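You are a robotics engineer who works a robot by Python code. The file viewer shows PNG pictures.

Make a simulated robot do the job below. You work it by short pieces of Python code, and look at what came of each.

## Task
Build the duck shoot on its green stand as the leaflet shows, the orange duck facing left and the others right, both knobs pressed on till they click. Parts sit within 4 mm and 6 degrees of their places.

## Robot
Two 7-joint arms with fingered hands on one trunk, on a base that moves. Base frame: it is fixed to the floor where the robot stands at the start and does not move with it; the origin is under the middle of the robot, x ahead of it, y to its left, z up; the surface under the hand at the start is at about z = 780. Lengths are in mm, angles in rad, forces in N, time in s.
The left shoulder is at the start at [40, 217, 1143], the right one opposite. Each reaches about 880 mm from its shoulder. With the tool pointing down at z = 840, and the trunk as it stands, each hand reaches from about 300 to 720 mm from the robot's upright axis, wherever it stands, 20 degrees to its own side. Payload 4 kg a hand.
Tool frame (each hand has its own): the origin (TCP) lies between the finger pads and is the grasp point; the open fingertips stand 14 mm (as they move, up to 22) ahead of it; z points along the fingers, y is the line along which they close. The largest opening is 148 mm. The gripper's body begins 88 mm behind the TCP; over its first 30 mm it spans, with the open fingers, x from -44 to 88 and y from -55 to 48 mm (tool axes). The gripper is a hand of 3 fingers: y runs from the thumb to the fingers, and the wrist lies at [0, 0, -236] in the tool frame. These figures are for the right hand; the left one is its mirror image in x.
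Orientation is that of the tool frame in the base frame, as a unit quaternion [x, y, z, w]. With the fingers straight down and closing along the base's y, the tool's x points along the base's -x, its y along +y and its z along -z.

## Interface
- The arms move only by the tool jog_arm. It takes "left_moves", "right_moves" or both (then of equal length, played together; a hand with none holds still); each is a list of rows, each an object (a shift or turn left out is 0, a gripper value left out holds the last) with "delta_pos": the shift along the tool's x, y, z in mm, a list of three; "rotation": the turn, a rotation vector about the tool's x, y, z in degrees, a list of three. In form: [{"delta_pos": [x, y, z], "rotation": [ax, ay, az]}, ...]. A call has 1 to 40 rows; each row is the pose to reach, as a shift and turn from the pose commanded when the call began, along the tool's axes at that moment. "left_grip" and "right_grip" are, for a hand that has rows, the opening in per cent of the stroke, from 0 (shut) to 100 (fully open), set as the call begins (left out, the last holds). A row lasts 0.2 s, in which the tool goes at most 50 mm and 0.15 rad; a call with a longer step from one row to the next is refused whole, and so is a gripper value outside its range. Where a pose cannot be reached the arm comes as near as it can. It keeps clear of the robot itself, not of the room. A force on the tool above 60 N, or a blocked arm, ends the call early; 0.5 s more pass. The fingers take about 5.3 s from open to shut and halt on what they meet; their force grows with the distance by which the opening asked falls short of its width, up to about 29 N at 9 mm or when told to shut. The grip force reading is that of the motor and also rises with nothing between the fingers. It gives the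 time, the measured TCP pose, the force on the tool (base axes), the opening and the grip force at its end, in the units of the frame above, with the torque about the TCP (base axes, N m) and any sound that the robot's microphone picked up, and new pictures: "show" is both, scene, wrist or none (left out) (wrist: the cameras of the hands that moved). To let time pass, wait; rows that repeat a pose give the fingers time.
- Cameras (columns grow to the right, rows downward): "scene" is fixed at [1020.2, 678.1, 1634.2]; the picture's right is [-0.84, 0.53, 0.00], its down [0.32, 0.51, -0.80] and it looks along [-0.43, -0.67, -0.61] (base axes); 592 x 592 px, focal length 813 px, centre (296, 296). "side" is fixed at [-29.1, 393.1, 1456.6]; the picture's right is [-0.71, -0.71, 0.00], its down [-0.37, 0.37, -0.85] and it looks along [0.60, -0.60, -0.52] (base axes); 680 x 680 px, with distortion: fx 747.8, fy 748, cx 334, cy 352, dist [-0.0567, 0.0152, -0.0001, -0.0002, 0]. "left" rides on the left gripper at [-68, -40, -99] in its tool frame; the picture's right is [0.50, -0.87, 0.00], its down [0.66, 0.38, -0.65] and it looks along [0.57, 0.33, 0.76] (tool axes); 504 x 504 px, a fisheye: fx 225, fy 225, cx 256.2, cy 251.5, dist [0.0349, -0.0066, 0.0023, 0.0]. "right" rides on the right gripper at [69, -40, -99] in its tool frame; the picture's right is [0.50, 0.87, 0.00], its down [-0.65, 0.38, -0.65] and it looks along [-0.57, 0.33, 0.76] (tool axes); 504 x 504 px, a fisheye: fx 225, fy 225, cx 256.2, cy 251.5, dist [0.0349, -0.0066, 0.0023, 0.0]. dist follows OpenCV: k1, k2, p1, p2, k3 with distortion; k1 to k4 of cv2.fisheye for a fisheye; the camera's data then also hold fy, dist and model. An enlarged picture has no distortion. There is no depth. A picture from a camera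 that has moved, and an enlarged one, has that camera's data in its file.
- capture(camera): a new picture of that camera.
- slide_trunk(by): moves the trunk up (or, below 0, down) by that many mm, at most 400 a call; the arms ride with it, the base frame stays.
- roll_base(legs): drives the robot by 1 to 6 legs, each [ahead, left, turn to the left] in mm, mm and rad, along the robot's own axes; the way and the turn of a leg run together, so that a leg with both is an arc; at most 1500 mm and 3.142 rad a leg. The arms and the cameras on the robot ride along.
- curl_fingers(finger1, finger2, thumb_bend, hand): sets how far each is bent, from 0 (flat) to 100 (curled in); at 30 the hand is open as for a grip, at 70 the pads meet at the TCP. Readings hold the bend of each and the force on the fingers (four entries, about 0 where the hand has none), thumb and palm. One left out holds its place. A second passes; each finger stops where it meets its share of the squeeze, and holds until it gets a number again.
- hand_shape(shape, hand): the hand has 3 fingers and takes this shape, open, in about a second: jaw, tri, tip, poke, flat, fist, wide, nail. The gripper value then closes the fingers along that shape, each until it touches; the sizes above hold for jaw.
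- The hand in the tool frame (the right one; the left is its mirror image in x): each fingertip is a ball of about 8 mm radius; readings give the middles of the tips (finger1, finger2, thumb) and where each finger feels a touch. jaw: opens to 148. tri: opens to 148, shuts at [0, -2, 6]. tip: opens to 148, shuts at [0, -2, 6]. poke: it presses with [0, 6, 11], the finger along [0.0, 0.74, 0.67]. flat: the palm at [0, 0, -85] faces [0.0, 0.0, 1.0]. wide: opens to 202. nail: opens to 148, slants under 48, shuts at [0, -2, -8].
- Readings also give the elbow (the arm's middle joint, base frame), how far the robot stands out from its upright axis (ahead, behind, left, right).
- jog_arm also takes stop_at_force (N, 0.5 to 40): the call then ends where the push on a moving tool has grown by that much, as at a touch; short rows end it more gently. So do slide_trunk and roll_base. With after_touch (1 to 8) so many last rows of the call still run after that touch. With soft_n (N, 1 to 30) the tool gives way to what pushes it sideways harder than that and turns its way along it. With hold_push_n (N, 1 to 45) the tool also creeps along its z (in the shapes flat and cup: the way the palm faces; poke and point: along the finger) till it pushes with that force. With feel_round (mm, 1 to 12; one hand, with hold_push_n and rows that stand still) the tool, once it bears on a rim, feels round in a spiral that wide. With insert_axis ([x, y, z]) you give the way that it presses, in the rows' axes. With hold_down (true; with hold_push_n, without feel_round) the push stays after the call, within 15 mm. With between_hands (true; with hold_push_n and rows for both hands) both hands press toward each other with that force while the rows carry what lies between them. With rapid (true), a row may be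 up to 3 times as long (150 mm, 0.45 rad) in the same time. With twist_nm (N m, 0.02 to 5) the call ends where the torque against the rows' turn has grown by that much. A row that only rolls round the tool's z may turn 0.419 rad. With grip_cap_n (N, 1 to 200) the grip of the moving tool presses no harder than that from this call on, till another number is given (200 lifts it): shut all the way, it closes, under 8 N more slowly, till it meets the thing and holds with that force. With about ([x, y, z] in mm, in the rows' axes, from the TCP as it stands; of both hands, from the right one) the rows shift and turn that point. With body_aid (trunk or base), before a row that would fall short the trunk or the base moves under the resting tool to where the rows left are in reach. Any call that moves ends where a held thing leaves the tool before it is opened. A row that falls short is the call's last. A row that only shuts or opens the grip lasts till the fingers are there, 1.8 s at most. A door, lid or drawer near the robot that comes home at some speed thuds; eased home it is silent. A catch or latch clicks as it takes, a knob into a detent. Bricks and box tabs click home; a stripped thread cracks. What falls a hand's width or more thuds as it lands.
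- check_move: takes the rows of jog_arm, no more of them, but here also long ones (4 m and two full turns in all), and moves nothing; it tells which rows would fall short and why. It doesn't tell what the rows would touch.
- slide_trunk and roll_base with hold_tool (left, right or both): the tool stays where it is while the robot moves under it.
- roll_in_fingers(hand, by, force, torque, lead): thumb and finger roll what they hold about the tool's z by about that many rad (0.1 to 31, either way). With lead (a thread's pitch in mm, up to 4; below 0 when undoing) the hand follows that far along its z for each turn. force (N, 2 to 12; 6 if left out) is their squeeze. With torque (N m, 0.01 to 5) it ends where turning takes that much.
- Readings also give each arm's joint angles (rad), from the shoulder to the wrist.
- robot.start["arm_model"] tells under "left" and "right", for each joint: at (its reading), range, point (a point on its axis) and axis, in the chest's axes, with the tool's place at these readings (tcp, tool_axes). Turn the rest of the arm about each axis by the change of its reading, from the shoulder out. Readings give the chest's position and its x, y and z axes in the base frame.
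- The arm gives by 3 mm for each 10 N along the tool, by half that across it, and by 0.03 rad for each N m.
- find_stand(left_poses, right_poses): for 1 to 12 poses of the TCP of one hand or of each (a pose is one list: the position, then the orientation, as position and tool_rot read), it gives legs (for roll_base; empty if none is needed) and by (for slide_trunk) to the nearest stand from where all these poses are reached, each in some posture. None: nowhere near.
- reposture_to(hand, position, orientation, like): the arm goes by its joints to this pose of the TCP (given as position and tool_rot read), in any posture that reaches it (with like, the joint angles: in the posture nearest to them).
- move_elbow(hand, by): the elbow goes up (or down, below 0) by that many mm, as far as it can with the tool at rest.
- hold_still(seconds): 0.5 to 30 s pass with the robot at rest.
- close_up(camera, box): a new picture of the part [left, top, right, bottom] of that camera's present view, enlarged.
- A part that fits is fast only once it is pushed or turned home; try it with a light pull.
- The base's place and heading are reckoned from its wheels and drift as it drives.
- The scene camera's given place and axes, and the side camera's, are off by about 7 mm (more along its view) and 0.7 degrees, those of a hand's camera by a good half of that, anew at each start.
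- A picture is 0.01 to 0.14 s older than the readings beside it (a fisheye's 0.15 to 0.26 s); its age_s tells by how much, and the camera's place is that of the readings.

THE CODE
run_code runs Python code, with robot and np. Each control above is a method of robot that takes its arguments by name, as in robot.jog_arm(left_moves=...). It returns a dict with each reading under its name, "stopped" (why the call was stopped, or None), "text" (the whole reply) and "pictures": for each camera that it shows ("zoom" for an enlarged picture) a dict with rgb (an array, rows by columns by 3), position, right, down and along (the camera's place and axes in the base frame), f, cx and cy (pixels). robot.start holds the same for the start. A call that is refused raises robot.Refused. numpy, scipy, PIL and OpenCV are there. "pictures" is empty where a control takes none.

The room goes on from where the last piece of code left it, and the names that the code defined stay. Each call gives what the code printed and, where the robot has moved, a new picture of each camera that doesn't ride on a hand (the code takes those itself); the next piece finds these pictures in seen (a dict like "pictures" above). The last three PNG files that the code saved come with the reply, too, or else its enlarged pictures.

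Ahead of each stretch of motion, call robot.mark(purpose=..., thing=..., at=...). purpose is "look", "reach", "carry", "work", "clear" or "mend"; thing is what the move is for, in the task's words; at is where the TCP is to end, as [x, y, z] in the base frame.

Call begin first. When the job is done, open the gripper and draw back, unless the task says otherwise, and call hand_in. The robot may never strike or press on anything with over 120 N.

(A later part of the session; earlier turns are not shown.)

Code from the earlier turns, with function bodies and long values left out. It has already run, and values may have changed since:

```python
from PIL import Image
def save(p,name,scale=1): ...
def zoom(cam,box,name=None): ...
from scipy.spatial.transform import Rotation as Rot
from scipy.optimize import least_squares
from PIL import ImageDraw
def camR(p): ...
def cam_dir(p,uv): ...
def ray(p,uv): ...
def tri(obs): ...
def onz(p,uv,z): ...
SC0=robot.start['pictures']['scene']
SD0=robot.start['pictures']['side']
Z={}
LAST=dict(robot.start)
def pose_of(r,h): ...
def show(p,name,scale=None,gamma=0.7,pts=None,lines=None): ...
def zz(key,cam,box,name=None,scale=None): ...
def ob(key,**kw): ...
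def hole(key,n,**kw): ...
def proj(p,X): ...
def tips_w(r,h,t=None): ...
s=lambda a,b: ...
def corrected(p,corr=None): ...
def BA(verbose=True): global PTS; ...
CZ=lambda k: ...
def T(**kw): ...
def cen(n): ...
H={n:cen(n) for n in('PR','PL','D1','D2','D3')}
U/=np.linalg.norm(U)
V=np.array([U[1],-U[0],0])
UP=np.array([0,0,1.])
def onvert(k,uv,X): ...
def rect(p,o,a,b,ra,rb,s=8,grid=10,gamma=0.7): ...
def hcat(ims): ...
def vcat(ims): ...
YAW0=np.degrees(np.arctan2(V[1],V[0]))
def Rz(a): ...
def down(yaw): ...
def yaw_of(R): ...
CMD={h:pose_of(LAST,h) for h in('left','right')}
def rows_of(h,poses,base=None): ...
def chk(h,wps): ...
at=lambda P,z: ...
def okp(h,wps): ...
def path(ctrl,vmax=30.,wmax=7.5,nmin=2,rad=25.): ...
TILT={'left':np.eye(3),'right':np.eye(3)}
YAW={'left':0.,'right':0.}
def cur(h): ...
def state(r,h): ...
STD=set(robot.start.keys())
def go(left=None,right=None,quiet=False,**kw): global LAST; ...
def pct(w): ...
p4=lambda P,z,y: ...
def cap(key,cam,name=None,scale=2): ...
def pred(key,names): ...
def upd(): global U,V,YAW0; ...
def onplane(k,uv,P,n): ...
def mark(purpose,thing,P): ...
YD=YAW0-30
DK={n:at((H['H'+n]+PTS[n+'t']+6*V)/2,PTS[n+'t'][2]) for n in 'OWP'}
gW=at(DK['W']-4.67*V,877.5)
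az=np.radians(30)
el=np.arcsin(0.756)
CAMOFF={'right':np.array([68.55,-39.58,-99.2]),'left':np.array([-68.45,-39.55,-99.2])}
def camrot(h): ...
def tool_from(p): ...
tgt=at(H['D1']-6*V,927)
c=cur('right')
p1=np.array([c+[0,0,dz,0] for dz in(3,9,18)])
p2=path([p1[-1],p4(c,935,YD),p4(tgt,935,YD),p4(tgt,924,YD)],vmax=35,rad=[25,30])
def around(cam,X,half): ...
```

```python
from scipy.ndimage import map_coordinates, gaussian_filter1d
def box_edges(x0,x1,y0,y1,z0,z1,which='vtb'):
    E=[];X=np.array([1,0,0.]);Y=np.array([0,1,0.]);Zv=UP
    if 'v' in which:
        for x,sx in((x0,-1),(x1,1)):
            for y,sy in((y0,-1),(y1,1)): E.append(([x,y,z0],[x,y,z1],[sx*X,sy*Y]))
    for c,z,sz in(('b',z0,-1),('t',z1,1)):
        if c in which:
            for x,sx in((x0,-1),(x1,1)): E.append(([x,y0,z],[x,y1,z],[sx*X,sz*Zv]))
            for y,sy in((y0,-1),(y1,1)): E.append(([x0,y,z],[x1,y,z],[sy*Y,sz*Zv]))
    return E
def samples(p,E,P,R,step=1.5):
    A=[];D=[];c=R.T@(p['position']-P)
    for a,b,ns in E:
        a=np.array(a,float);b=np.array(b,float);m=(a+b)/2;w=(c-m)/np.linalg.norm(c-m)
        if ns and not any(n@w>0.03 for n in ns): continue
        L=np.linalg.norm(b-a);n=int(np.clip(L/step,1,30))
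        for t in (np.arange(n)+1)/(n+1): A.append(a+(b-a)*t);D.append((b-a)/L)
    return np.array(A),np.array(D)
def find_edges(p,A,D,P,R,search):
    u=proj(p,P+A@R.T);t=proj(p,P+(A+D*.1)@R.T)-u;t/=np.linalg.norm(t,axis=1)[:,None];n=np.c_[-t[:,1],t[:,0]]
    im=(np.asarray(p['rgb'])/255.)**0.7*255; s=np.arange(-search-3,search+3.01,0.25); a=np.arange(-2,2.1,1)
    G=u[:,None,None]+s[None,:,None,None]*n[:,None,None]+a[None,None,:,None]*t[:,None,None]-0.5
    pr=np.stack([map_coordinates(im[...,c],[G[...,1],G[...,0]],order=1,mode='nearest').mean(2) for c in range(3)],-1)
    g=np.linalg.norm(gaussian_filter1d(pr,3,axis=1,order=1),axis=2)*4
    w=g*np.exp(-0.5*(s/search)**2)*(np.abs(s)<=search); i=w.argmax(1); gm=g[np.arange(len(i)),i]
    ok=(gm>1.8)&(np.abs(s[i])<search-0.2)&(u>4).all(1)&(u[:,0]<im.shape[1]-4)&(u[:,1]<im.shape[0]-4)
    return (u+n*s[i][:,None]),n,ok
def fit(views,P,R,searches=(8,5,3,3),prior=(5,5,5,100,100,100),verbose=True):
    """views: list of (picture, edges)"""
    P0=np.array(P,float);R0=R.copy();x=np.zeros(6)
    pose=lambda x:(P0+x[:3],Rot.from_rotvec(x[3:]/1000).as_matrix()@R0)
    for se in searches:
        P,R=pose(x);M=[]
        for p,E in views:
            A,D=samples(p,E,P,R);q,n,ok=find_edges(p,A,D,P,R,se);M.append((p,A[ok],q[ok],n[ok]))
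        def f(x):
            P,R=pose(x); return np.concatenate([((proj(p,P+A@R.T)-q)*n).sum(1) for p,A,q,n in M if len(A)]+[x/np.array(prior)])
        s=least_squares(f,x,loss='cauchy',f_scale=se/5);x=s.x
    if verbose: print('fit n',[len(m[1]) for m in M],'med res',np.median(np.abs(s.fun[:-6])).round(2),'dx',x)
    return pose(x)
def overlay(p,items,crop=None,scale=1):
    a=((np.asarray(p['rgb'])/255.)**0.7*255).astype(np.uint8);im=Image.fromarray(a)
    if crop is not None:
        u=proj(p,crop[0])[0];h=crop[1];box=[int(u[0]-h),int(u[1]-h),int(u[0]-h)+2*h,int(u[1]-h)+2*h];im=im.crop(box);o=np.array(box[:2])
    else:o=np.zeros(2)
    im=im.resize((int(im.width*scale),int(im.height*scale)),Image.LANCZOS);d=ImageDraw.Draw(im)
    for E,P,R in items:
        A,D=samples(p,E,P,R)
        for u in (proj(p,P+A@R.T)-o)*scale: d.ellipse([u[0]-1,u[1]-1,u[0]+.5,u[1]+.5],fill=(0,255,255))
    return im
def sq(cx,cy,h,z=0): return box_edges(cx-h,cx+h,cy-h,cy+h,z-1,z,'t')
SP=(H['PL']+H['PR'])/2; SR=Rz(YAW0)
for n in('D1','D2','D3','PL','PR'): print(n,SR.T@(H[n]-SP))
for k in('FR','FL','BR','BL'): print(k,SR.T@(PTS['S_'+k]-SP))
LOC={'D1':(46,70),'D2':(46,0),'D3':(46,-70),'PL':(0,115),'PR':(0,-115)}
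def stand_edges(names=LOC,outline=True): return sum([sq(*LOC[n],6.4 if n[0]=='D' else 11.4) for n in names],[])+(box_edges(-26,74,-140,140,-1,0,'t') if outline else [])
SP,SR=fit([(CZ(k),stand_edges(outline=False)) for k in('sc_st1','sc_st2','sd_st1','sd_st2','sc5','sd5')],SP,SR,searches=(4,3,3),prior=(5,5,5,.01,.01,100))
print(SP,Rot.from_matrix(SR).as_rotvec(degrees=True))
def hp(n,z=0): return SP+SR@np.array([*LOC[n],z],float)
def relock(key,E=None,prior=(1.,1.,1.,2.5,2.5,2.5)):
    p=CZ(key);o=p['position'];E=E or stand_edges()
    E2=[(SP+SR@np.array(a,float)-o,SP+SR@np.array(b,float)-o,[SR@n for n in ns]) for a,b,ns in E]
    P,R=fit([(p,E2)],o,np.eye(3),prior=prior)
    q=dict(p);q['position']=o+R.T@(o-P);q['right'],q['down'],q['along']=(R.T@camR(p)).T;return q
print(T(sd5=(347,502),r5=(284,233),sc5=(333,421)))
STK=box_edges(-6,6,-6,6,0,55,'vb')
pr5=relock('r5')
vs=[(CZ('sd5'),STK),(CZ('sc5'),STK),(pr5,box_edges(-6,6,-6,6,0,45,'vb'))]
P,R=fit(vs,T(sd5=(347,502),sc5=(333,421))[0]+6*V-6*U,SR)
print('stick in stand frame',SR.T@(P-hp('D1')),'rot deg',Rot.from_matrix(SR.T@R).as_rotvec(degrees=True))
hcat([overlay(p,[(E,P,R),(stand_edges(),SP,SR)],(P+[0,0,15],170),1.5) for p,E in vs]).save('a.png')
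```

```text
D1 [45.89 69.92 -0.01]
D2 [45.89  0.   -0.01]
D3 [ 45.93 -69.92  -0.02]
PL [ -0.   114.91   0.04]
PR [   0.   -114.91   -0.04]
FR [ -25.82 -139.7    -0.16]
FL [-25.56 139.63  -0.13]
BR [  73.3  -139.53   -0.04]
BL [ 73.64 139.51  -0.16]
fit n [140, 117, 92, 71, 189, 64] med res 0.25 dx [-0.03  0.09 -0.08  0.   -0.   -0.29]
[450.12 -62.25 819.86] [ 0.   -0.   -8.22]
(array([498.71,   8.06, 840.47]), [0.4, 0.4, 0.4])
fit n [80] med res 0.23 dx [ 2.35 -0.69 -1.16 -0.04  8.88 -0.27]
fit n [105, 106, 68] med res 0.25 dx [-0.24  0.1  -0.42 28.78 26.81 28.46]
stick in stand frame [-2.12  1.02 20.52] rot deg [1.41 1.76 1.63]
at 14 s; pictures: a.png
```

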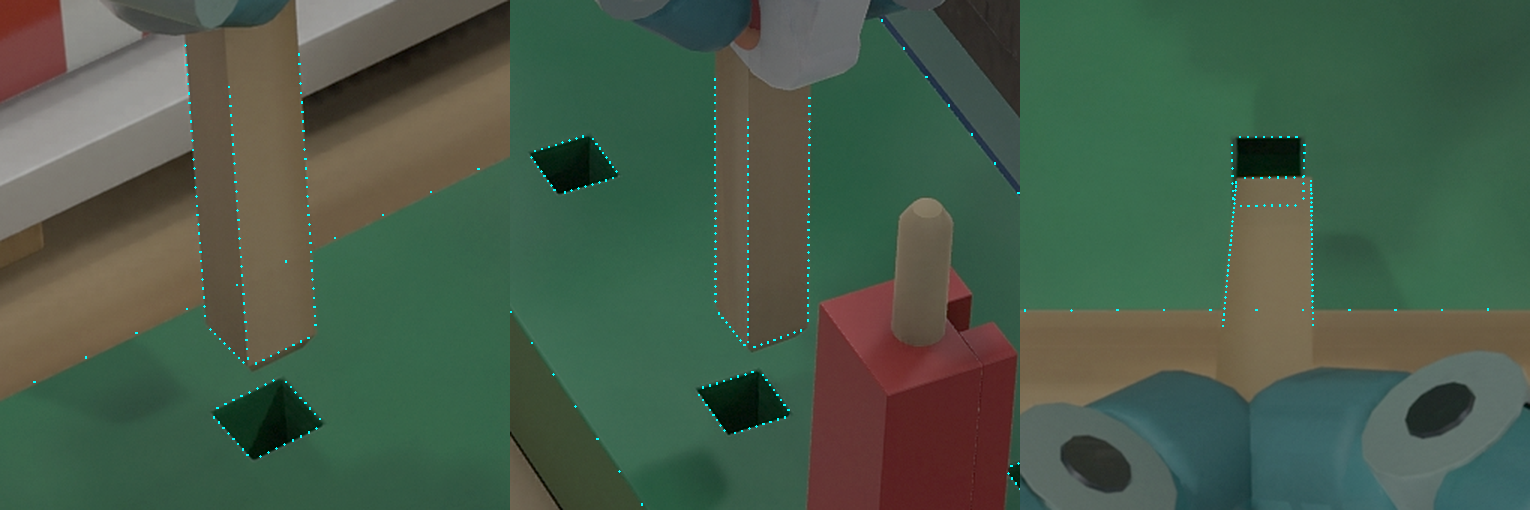

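```python
def gop(h,poses,**kw):
    global LAST
    r=robot.jog_arm(**{h+'_moves':rows_of(h,poses)},**kw);LAST=r
    CMD[h]=(np.array(poses[-1][0],float),poses[-1][1]); TILT[h]=CMD[h][1]@down(YAW[h]).T
    state(r,h); ex={k:v for k,v in r.items() if k not in STD and 'allow' not in k}
    if ex: print('  extra',ex)
    return r
def align_poses(h,P,R,Pt,Rt,n=4):
    rv=Rot.from_matrix(Rt@R.T).as_rotvec();out=[]
    for i in range(1,n+1):
        t=i/n;t=t*t*(3-2*t);dR=Rot.from_rotvec(rv*t).as_matrix()
        out.append((P+(Pt-P)*t+dR@(CMD[h][0]-P),dR@CMD[h][1]))
    return out
r=gop('right',align_poses('right',P,R,hp('D1',4.5),SR))
def meas_stick(hn,P,R,L=50,hand=True,cams=('side','scene'),name='a.png'):
    vs=[]
    E=box_edges(-6,6,-6,6,0,L,'vb')
    for c in cams:
        zz('m_'+c,c,around(c,P+[0,0,30],56 if c=='side' else 49)); vs.append((CZ('m_'+c),E))
    if hand:
        zz('m_r','right',[190,100,320,230]); vs.append((relock('m_r'),box_edges(-6,6,-6,6,0,L-8,'vb')))
    P,R=fit(vs,P,R)
    print('stick in stand frame',SR.T@(P-hp(hn)),'rot deg',Rot.from_matrix(SR.T@R).as_rotvec(degrees=True))
    hcat([overlay(p,[(E,P,R),(stand_edges(),SP,SR)],(P+[0,0,15],150),1.5) for p,E in vs]).save(name)
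    return P,R
P,R=meas_stick('D1',hp('D1',5),SR)
```

```text
right t 15.1 P [498.3   3.6 909.6] err [-1.04  1.18  1.78] rot err mrad [ 1.83 -1.99  1.09] F [0.1, 0.1, -0.1] M [0.01, 0.01, 0.0] w 12.3 gf 15.5 ff [15.7, 17.2, 0.0, 0.0, 10.8, 0.1] tips [[6.4, 2.3, 4.0], [-16.0, 8.3, 4.5], [0.5, -9.1, 2.7]] stopped None
  extra {'right_touch': [[2.0, 2.3, 4.4], [-11.1, 6.9, 5.1], [-3.5, -4.7, 3.8]]}
fit n [117] med res 0.25 dx [ 2.86 -0.2  -1.65 -0.11  7.35 -0.7 ]
fit n [105, 106, 64] med res 0.23 dx [-0.32 -0.35  0.13 -6.06  0.18 -8.09]
stick in stand frame [-0.27 -0.4   5.13] rot deg [-0.35 -0.04 -0.46]
at 15 s; pictures: scene, side, a.png
```

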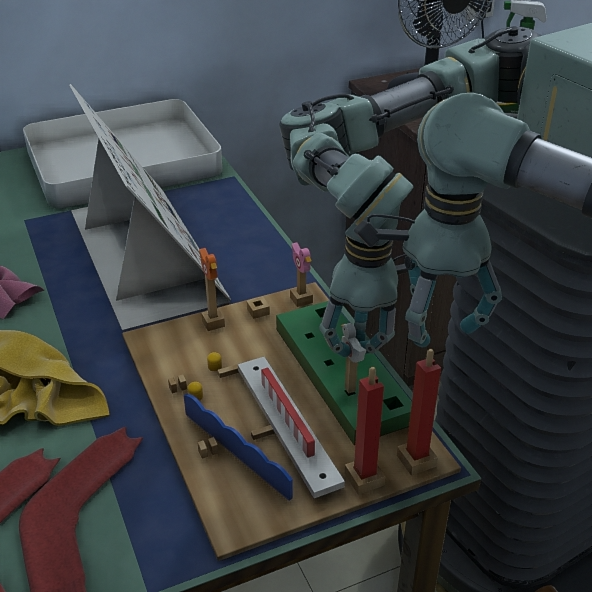

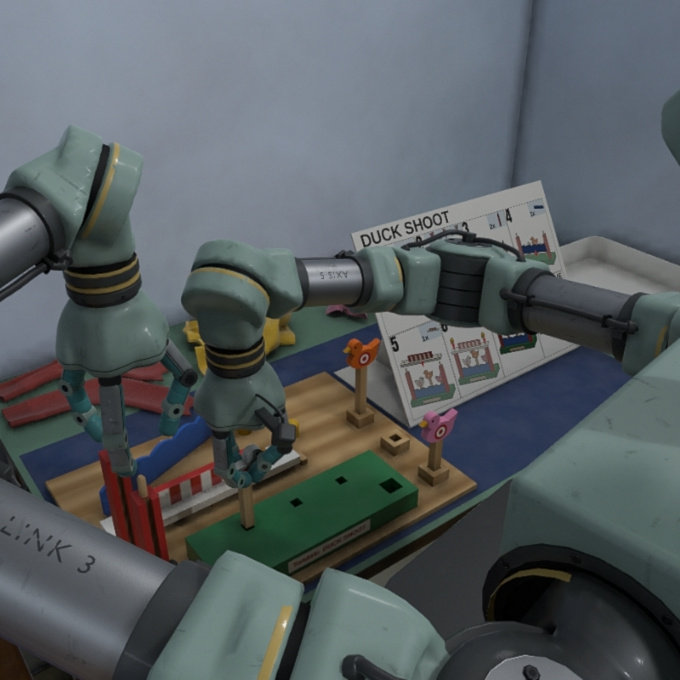

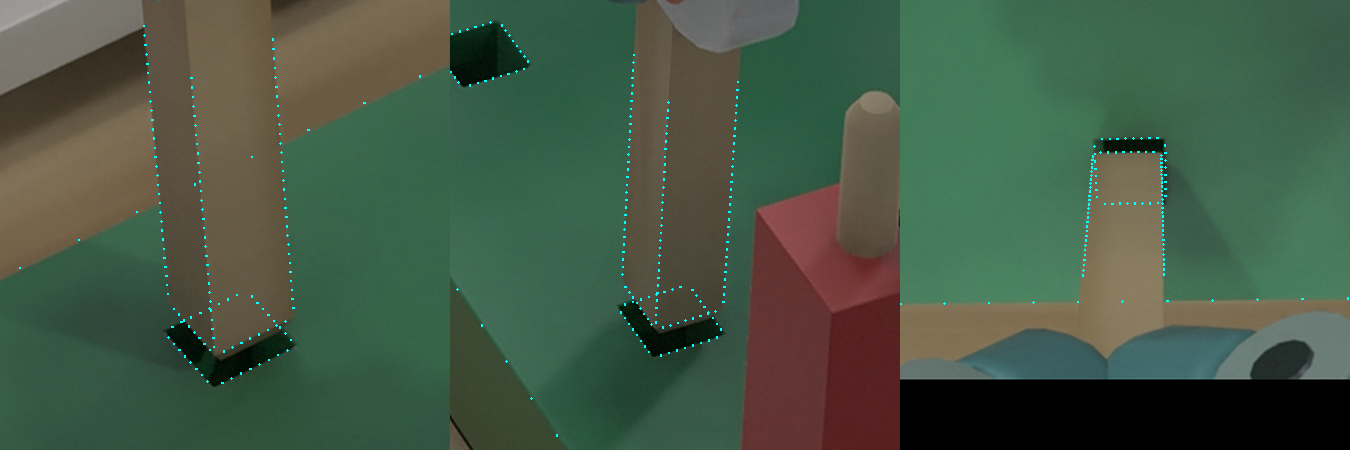

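```python
def insert(h,dxy,depths,force=5,**kw):
    P0,R0_=CMD[h]; z0=LAST[h+'_position'][2]
    poses=[(P0+[dxy[0],dxy[1],-d],R0_) for d in depths]
    r=gop(h,poses,stop_at_force=force,**kw)
    if r['stopped']:
        CMD[h]=(np.array([poses[-1][0][0],poses[-1][0][1],max(poses[-1][0][2],r[h+'_position'][2]-(z0-P0[2]))]),R0_)
    print('went down',z0-r[h+'_position'][2])
    return r
r=insert('right',(hp('D1')-P)[:2],[2,4,7,11,15,19,22,25,27,29,31,32])
zz('m_sd','side',around('side',hp('D1',40),60),'a.png')
zz('m_sc','scene',around('scene',hp('D1',40),50),'b.png')
```

```text
right t 18.1 P [498.7   2.2 882.9] err [-0.96 -0.58  7.08] rot err mrad [ 1.15 -3.87  1.11] F [0.9, -0.1, 1.2] M [-0.03, -0.02, 0.02] w 13.1 gf 15.5 ff [15.5, 18.0, 0.1, 0.1, 9.8, 0.1] tips [[6.4, 2.3, 4.0], [-16.0, 8.3, 4.5], [0.5, -9.1, 2.7]] stopped stopped in row 12 (right hand): the force on the tool changed by as much as was asked; the commanded pose now lies on the row's line, as far along as the tool got
  extra {'right_touch': [[2.3, 2.1, 5.0], [-11.4, 6.2, 4.8], [-1.6, -4.7, 2.8]], 'stopped in row 12 (right hand)': "the force on the tool changed by as much as was asked; the commanded pose now lies on the row's line, as far along as the tool got"}
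went down 26.700000000000045
at 18 s; pictures: scene, side, a.png, b.png
```

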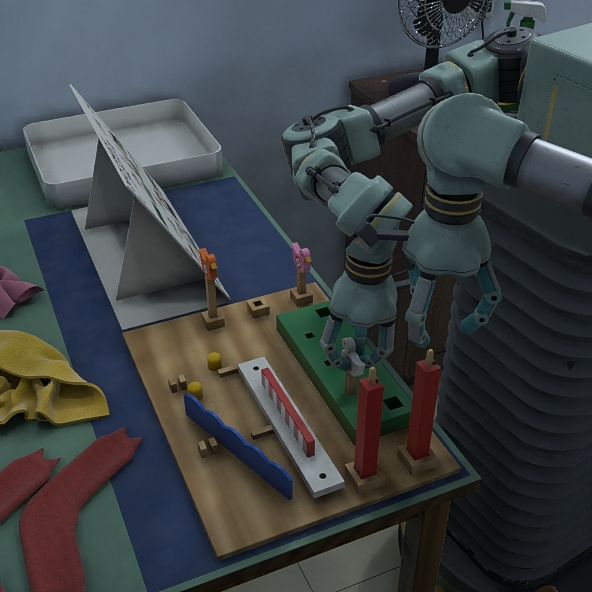

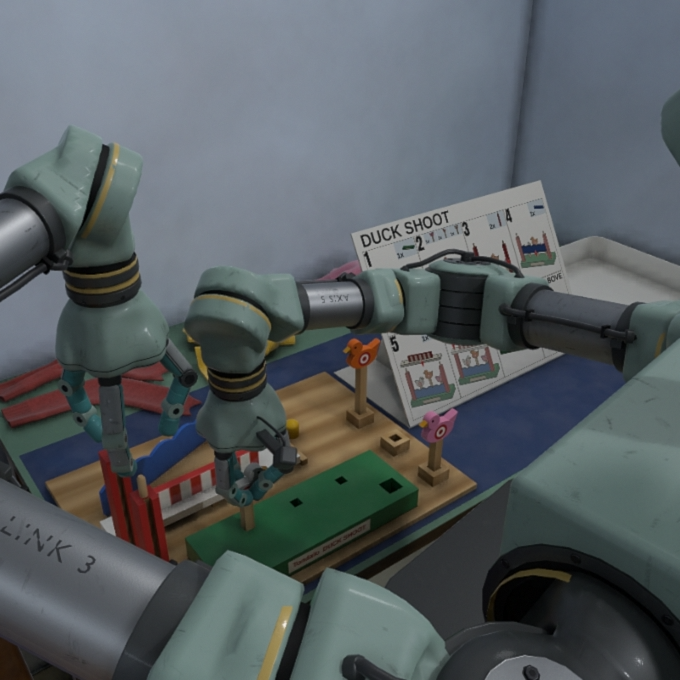

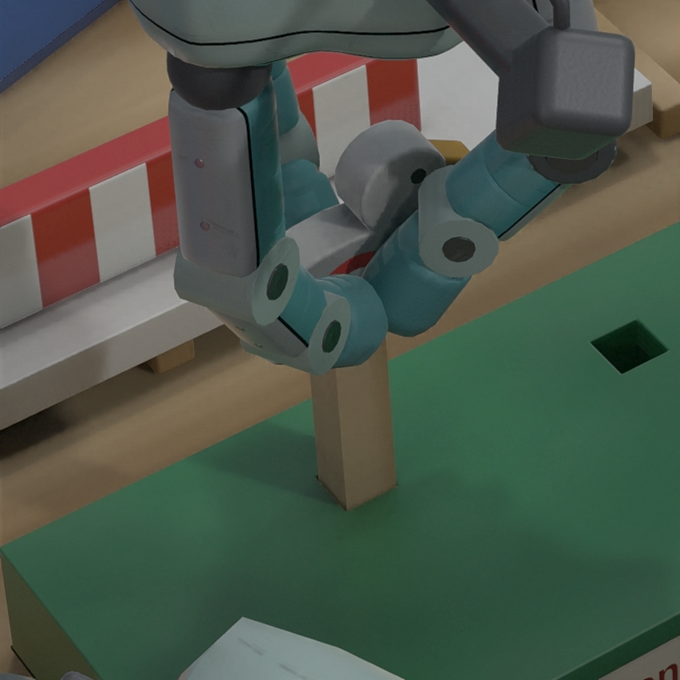

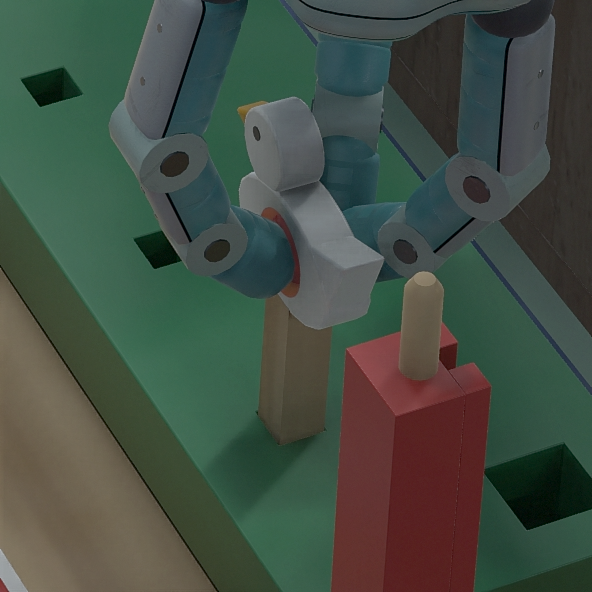

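```python
e=onplane('m_sd',(418,176),hp('D1')-6*V,V); print('eye',e,'was',PTS['We'])
assert abs(e[2]-PTS['We'][2]-5.3)<2
gP=at(DK['P']-7*V,875)
print(okp('right',[(at(hp('D1'),935),YD),(at(gP,935),YD),(gP,YD),(at(gP,935),YD),(at(hp('D3'),935),YD+90),(at(hp('D3'),935),YD+179),(at(hp('D3'),880),YD+179)]))
c=cur('right')
mark('clear','white duck',at(c,935))
r=go(right=[c],right_grip=pct(42))
def untilt(h,pth,k0=2,k1=7):
    rv=Rot.from_matrix(TILT[h]).as_rotvec();k1=min(k1,len(pth))
    YAW[h]=pth[-1][3]
    return [(np.array(q[:3]),Rot.from_rotvec(rv*(1-np.clip((i+1-k0)/(k1-k0),0,1))).as_matrix()@down(q[3])) for i,q in enumerate(pth)]
mark('reach','pink duck',gP)
r=gop('right',untilt('right',path([c,p4(c,950,YD),p4(gP,950,YD),p4(gP,875,YD)],vmax=30,rad=25)))
zz('r6','right',[190,170,320,300],'a.png')
zz('m_sd','side',around('side',hp('D1',40),60),'b.png')
print(tool_from(Z['r6'])[0],pred('r6',PTS))
```

```text
eye [497.4  -14.73 899.66] was [ 497.53 -282.29  894.88]
right hand would fall short: row 6, 7 (row 6: joint 5, 7 at its end (1 is at the shoulder); short by 1.0 mm and 2.496 rad; another posture of the arm reaches the last pose; with body_aid the robot looks for a place from which the rows are in reach)
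right t 19.4 P [496.9   3.3 883.3] err [-2.76  0.52  2.18] rot err mrad [-0.05 -1.31  1.06] F [0.1, 0.0, -0.8] M [0.02, -0.02, 0.01] w 42.1 gf 0.1 ff [0.0, 0.0, 0.0, 0.0, 0.0, 0.0] tips [[24.3, 13.9, 6.3], [-25.7, 15.3, 5.6], [0.7, -29.3, 4.9]] stopped None
  extra {'left_mean force': [-0.24, -0.06, -0.13], 'right_mean force': [0.17, 0.01, 0.82], "right joints allow a turn about the tool's z of": [0.349, -6.109]}
right t 24.0 P [ 420.  -254.6  874.6] err [ 0.52  0.47 -0.4 ] rot err mrad [ 1.24 -2.55  2.32] F [0.4, 0.0, -0.8] M [0.01, 0.03, -0.01] w 42.4 gf 0.2 ff [0.0, 0.1, 0.1, 0.0, 0.1, 0.1] tips [[24.3, 13.9, 6.3], [-25.7, 15.3, 5.6], [-0.2, -29.2, 6.2]] stopped None
[ 418.86 -253.72  876.5 ] {'S_BR': (462, 394), 'HW_BR': (203, 427), 'HW_BL': (303, 425), 'HW_FL': (307, 351), 'HW_FR': (198, 351), 'HP_BL': (315, 191), 'HP_FL': (319, 68), 'HP_FR': (179, 68), 'Pt': (247, 293), 'Pe': (366, 408)}
at 24 s; pictures: scene, side, a.png, b.png
```

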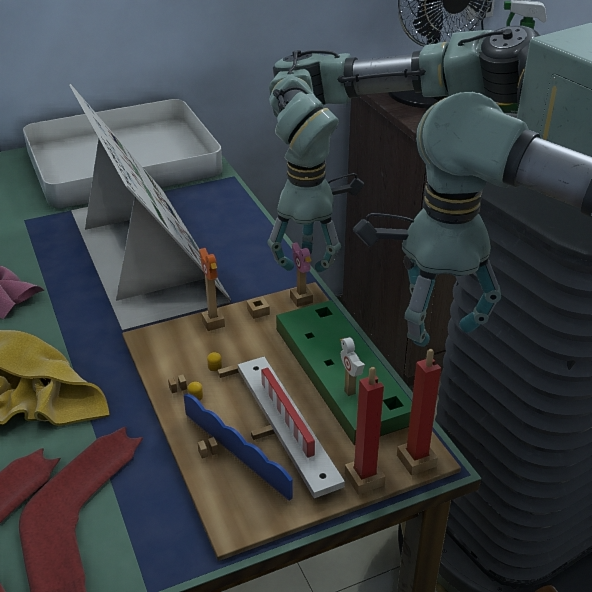

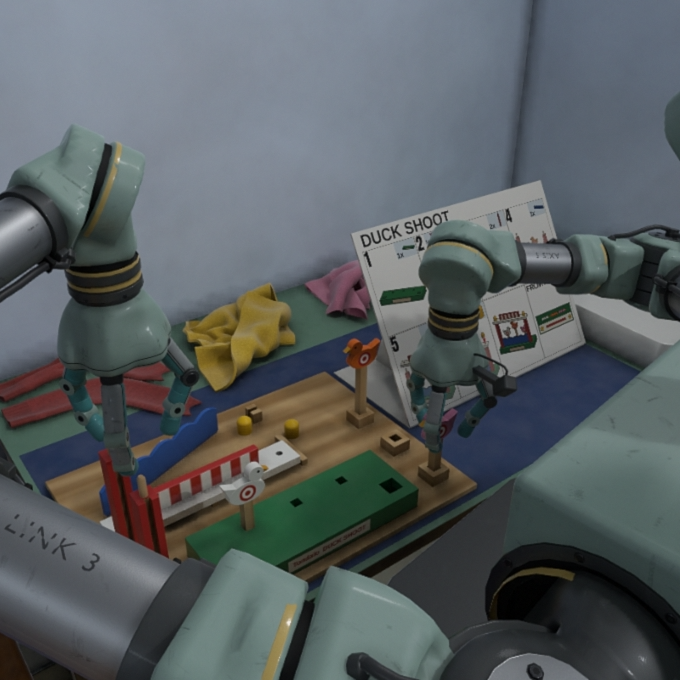

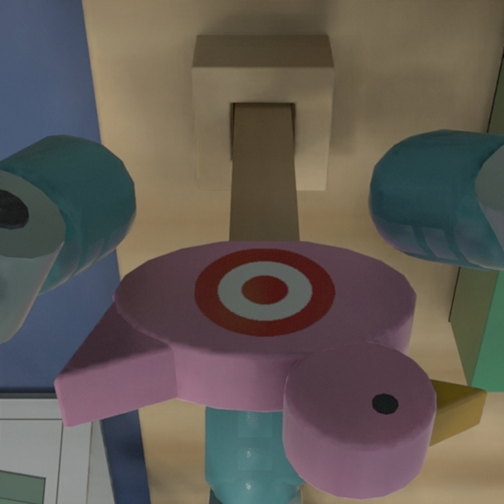

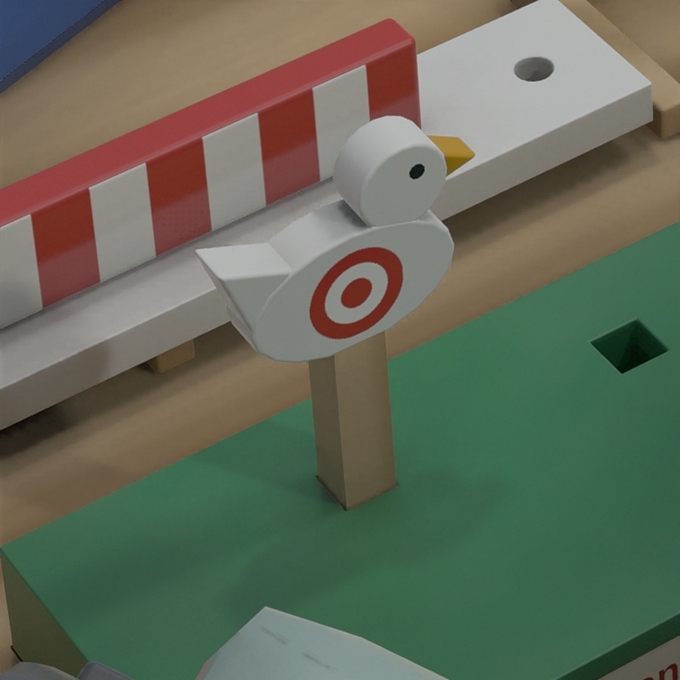

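```python
def rows_of(h,poses,base=None):
    P0,R0_=base or CMD[h];out=[];prev=np.zeros(3)
    for P,R in poses:
        rv=Rot.from_matrix(R0_.T@R).as_rotvec(degrees=True);a=np.linalg.norm(rv)
        if a>90:
            alt=rv*(a-360)/a
            if np.linalg.norm(alt-prev)<np.linalg.norm(rv-prev): rv=alt
        prev=rv;out.append({'delta_pos':[float(x) for x in R0_.T@(P-P0)],'rotation':[float(x) for x in rv]})
    return out
tgt=hp('D3')+5*V
t=okp('right',[(at(gP,935),YD),(at(tgt,935),YD+90),(at(tgt,935),YD+180),(at(tgt,880),YD+180)]);print(t)
assert 'short' not in t
c=cur('right');c[:3]+=1.3*U
r=go(right=[c,c],right_grip=0,grip_cap_n=16)
zz('r7','right',[190,170,320,300],'a.png')
zz('m_sc','scene',around('scene',DK['P'],50),'b.png')
```

```text
every row is in reach
right t 24.9 P [ 418.9 -254.4  876.5] err [-0.77 -0.62  1.5 ] rot err mrad [ 1.24 -2.54  0.43] F [-0.3, -0.3, 0.3] M [0.0, 0.02, -0.01] w 16.5 gf 0.0 ff [0.4, 0.8, 0.0, 0.1, 0.5, 0.1] tips [[14.5, 8.4, 5.7], [-15.5, 9.0, 5.9], [-0.7, -17.6, 6.0]] stopped None
  extra {'right_touch': [[8.2, 10.6, 5.9], [-8.5, 6.1, 7.2], [-6.4, -13.1, 5.8]], "right joints allow a turn about the tool's z of": [0.698, -5.934]}
at 25 s; pictures: scene, side, a.png, b.png
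```

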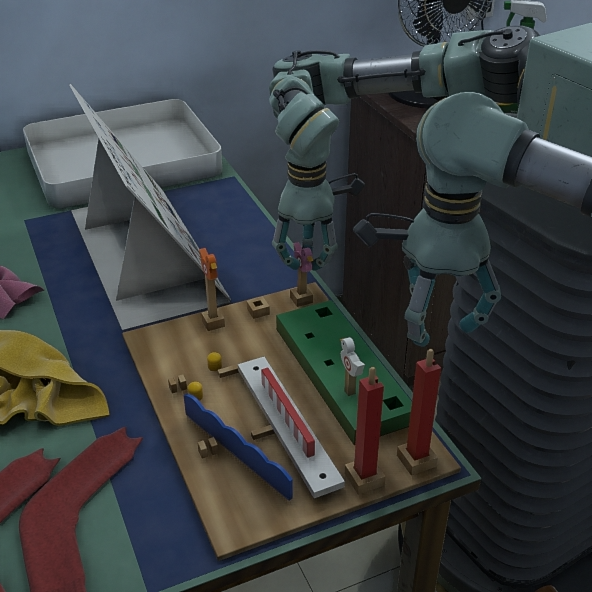

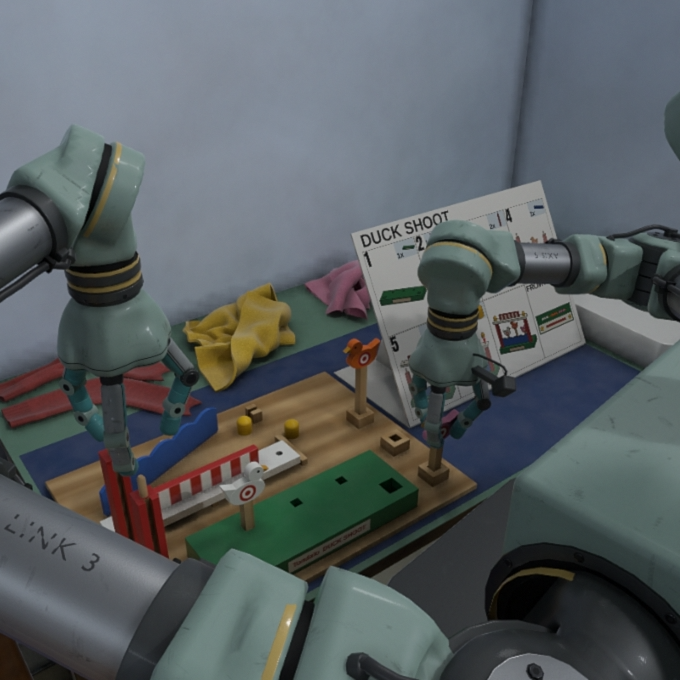

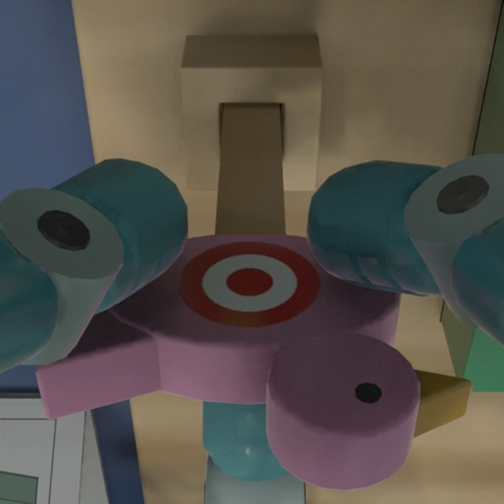

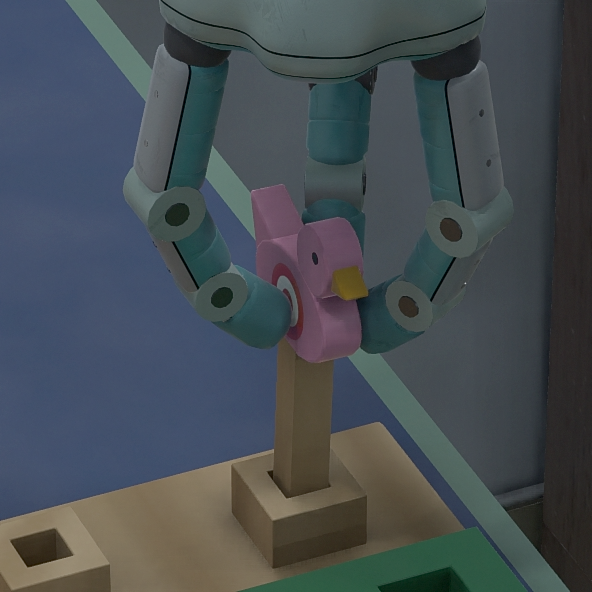

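```python
r=go(right=[cur('right')],right_grip=0,grip_cap_n=16)
assert r['right_grip_force']>10
tgt=hp('D3')+5*V
mark('carry','pink duck',at(tgt,881))
c=cur('right')
p1=np.array([c+[0,0,dz,0] for dz in(3,9,18,30)])
p2=path([p1[-1],p4(c,935,YD+10),p4(tgt,935,YD+172),p4(tgt,918,YD+180)],vmax=30,wmax=8.3,rad=[25,30])
print(len(p2))
r=go(right=np.r_[p1,p2])
zz('m_sd','side',around('side',hp('D3',50),60),'a.png')
zz('m_sc','scene',around('scene',hp('D3',50),50),'b.png')
zz('m_r','right',[190,100,320,230],'c.png')
```

```text
right t 25.8 P [ 419.  -252.8  876. ] err [-0.67  0.98  1.  ] rot err mrad [ 1.82 -6.98  0.43] F [0.8, 0.4, -0.2] M [-0.03, -0.03, -0.01] w 11.4 gf 15.5 ff [12.9, 17.8, 0.0, 0.0, 11.1, 0.0] tips [[6.9, 0.5, 2.9], [-13.8, 10.5, 5.6], [-0.1, -10.2, 3.8]] stopped None
  extra {'left_mean force': [0.16, -0.1, 0.34], 'right_mean force': [0.42, 0.25, 0.05], 'right_touch': [[2.9, 1.7, 3.4], [-9.0, 6.2, 6.3], [-2.3, -5.7, 3.3]], "right joints allow a turn about the tool's z of": [0.698, -5.934]}
25
right t 32.0 P [ 488.5 -136.7  921.6] err [-2.09  2.12  3.6 ] rot err mrad [4.43 0.58 0.43] F [-0.1, -0.8, 4.8] M [0.01, -0.02, -0.06] w 12.2 gf 16.0 ff [0.0, 16.0, 0.0, 0.0, 17.7, 0.0] tips [[5.9, 0.5, 2.7], [-17.1, 5.2, 5.6], [0.3, -8.6, 3.1]] stopped None
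  extra {'right_touch': [None, [-12.5, 3.3, 6.2], [-0.9, -4.6, 6.1]], "right joints allow a turn about the tool's z of": [3.665, -2.793]}
at 32 s; pictures: scene, side, a.png, b.png, c.png
```

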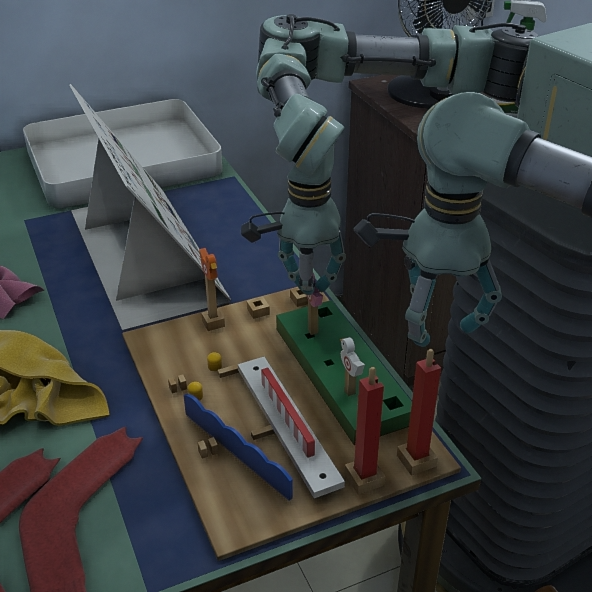

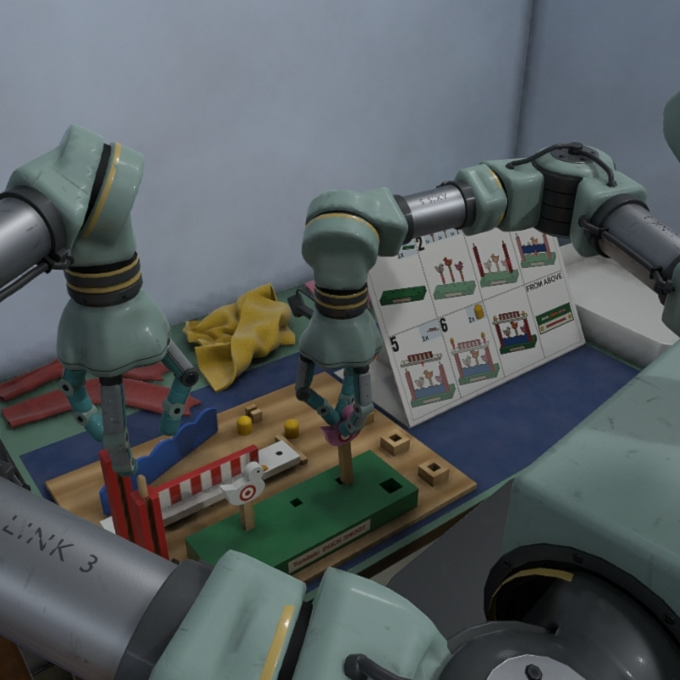

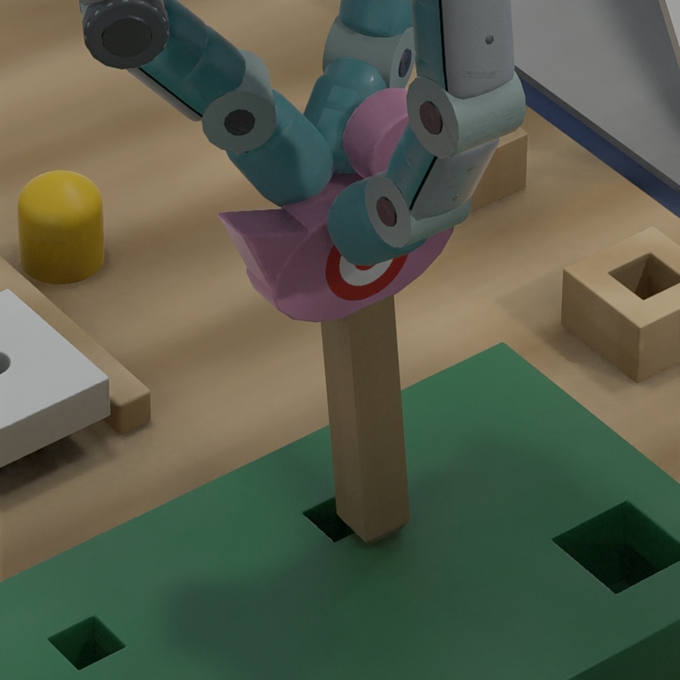

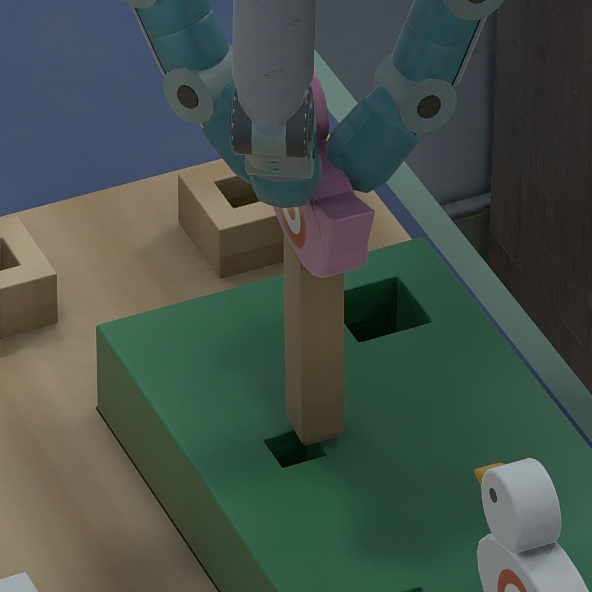

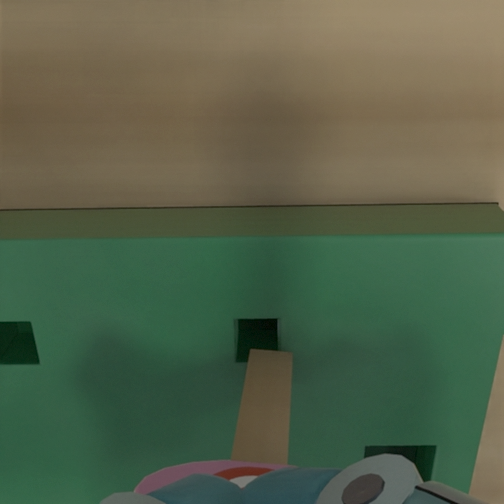

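```python
X,e=T(m_sd=(366,542),m_sc=(343,431));print(X,e)
E=box_edges(-6,6,-6,6,0,55,'vb')
vs=[(CZ('m_sd'),E),(CZ('m_sc'),E),(relock('m_r'),box_edges(-6,6,-6,6,0,42,'vb'))]
P,R=fit(vs,X+6*V-6*U,SR@Rot.from_rotvec([-3,2,-3],degrees=True).as_matrix(),searches=(12,8,5,3,3))
print('stick in stand frame',SR.T@(P-hp('D3')),'rot deg',Rot.from_matrix(SR.T@R).as_rotvec(degrees=True))
hcat([overlay(p,[(E,P,R),(stand_edges(),SP,SR)],(P+[0,0,25],160),1.5) for p,E in vs]).save('a.png')
print('tips in duck frame',(tips_w(LAST,'right')-P)@R)
zz('tmp','right',[200,205,310,315],'b.png')
```

```text
[ 473.07 -133.62  823.01] [0.2, 0.2]
fit n [109] med res 0.2 dx [ 0.19  3.34 -2.23 -0.32 -0.47 13.66]
fit n [106, 106, 64] med res 0.25 dx [ -0.6   -0.17  -0.1   -5.43   8.77 -16.79]
stick in stand frame [-7.65 -3.62  3.06] rot deg [-3.37  2.47 -3.96]
tips in duck frame [[ 11.01  -2.72  96.51]
 [-11.59   3.34  93.1 ]
 [  9.97   7.92  96.76]]
at 32 s; pictures: a.png, b.png
```

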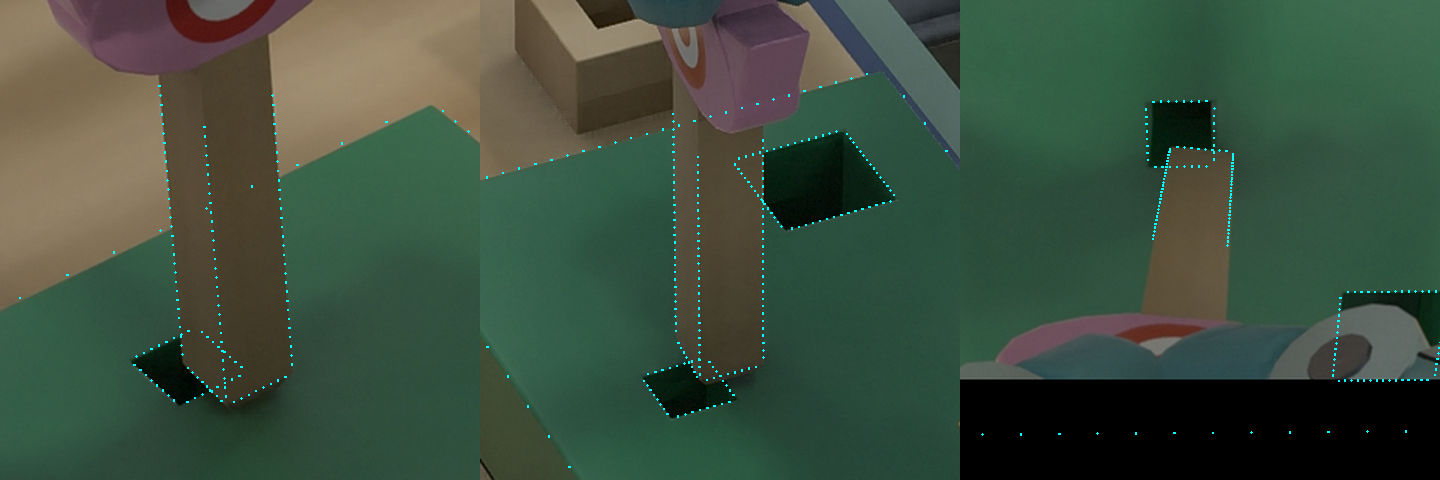

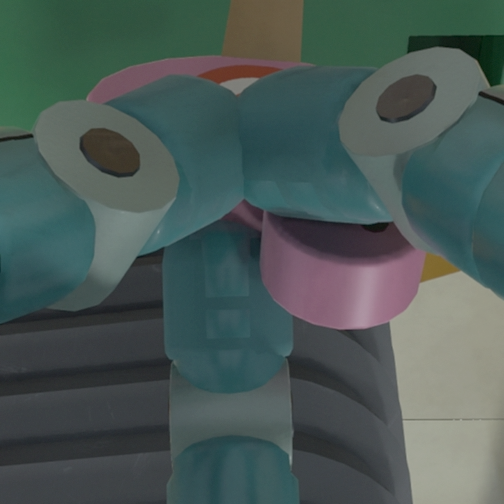

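```python
mark('mend','pink duck',at(hp('D3')+5*V,920))
ps=[(CMD['right'][0]+[0,0,3.0],CMD['right'][1])]+[(p+[0,0,3.0],q) for p,q in align_poses('right',P,R,hp('D3',3.06),SR,3)]
r=gop('right',ps)
P,R=meas_stick('D3',hp('D3',4),SR)
print('tips in duck frame',(tips_w(LAST,'right')-P)@R)
zz('tmp','side',around('side',hp('D3',50),60),'b.png')
```

```text
right t 33.2 P [ 492.5 -139.1  922.3] err [-1.34  1.47  0.77] rot err mrad [2.27 0.43 2.3 ] F [0.1, -0.3, -0.7] M [-0.02, 0.03, 0.02] w 12.2 gf 16.0 ff [0.0, 15.7, 0.1, 0.1, 0.1, 0.0] tips [[5.9, 0.5, 2.7], [-17.1, 5.2, 5.6], [0.3, -8.6, 3.1]] stopped None
  extra {'right_touch': [None, [-12.6, 3.1, 6.5], None]}
fit n [79] med res 0.74 dx [ 0.19  0.33  2.36  0.22 -1.25 -2.73]
fit n [106, 106, 8] med res 0.21 dx [ -0.18  -1.87  -1.37 -15.59   9.63  14.67]
stick in stand frame [ 0.09 -1.88  2.63] rot deg [-0.96  0.42  0.84]
tips in duck frame [[ 11.3   -2.79  97.19]
 [-11.19   3.62  93.69]
 [ 10.4    7.86  97.58]]
at 33 s; pictures: scene, side, a.png, b.png
```

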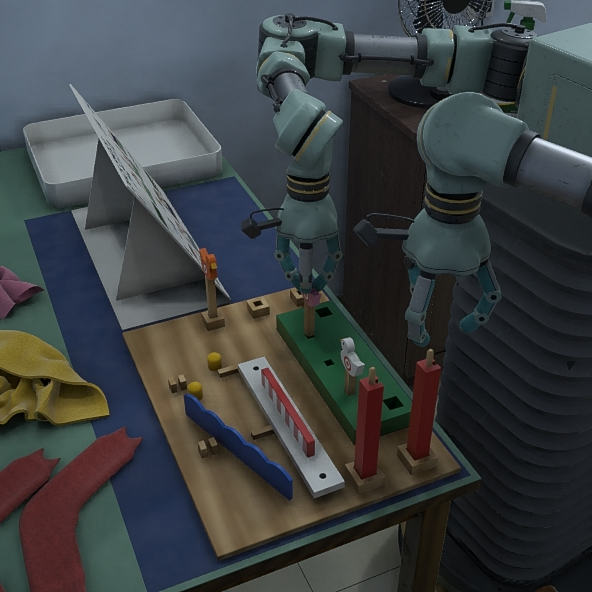

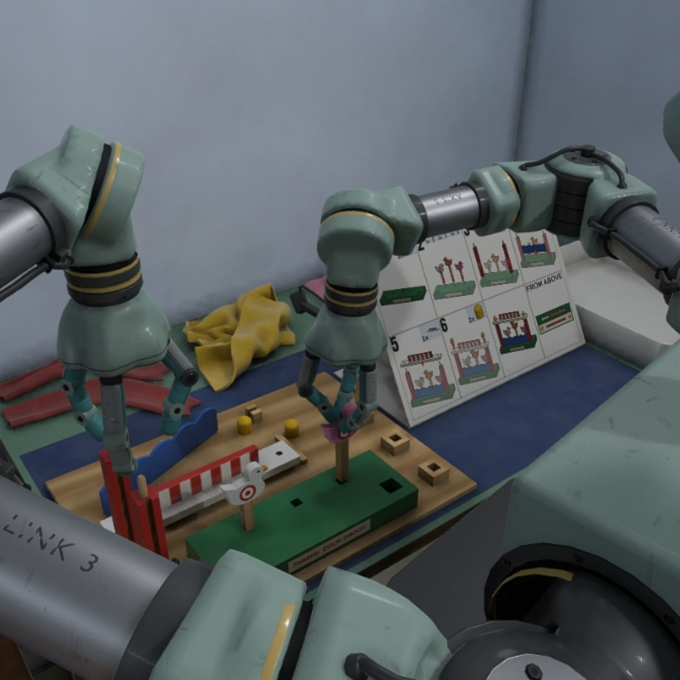

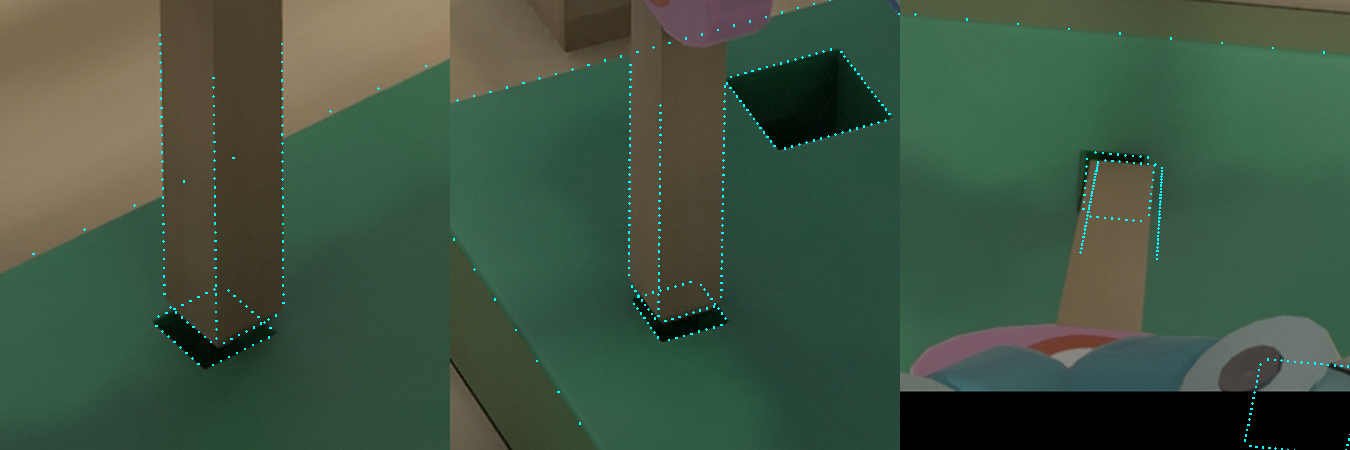

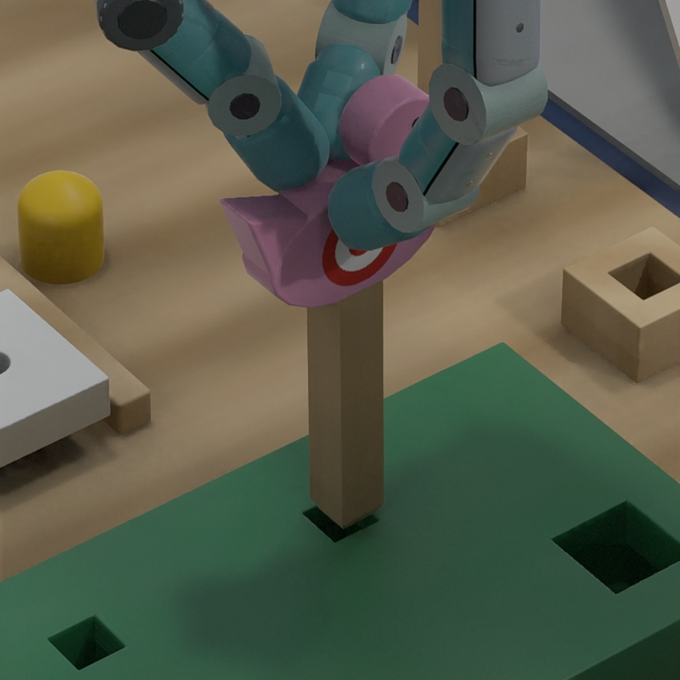

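```python
mark('carry','pink duck',at(hp('D3')+7*V,897))
def insert2(h,P,R,Pt,Rt,depths,force=5,n=2,**kw):
    z0=LAST[h+'_position'][2];c0=CMD[h][0][2]
    ps=align_poses(h,P,R,Pt,Rt,n);P1,R1=ps[-1]
    ps+=[(P1-[0,0,d],R1) for d in depths]
    r=gop(h,ps,stop_at_force=force,**kw)
    if r['stopped']: CMD[h]=(at(P1,max(ps[-1][0][2],r[h+'_position'][2]-(z0-c0))),R1)
    print('went down',z0-r[h+'_position'][2]); return r
r=insert2('right',P,R,hp('D3',3.6),SR,[1.5,3.5,6,10,15,19,22,25,27,29,30],force=4)
zz('m_sd','side',around('side',hp('D3',40),60),'a.png')
zz('m_sc','scene',around('scene',hp('D3',40),50),'b.png')
```

```text
right t 36.4 P [ 490.3 -139.   897.4] err [-2.75  1.36  4.85] rot err mrad [ 3.2   1.43 -1.82] F [-0.1, 0.0, 1.6] M [0.02, -0.02, -0.01] w 12.3 gf 16.5 ff [0.0, 15.8, 0.0, 0.1, 0.1, 0.1] tips [[5.9, 0.5, 2.7], [-17.1, 5.2, 5.6], [0.3, -8.6, 3.1]] stopped stopped in row 13 (right hand): the force on the tool changed by as much as was asked; the commanded pose now lies on the row's line, as far along as the tool got
  extra {'right_touch': [None, [-12.5, 2.3, 5.5], None], 'stopped in row 13 (right hand)': "the force on the tool changed by as much as was asked; the commanded pose now lies on the row's line, as far along as the tool got"}
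went down 24.899999999999977
at 36 s; pictures: scene, side, a.png, b.png
```

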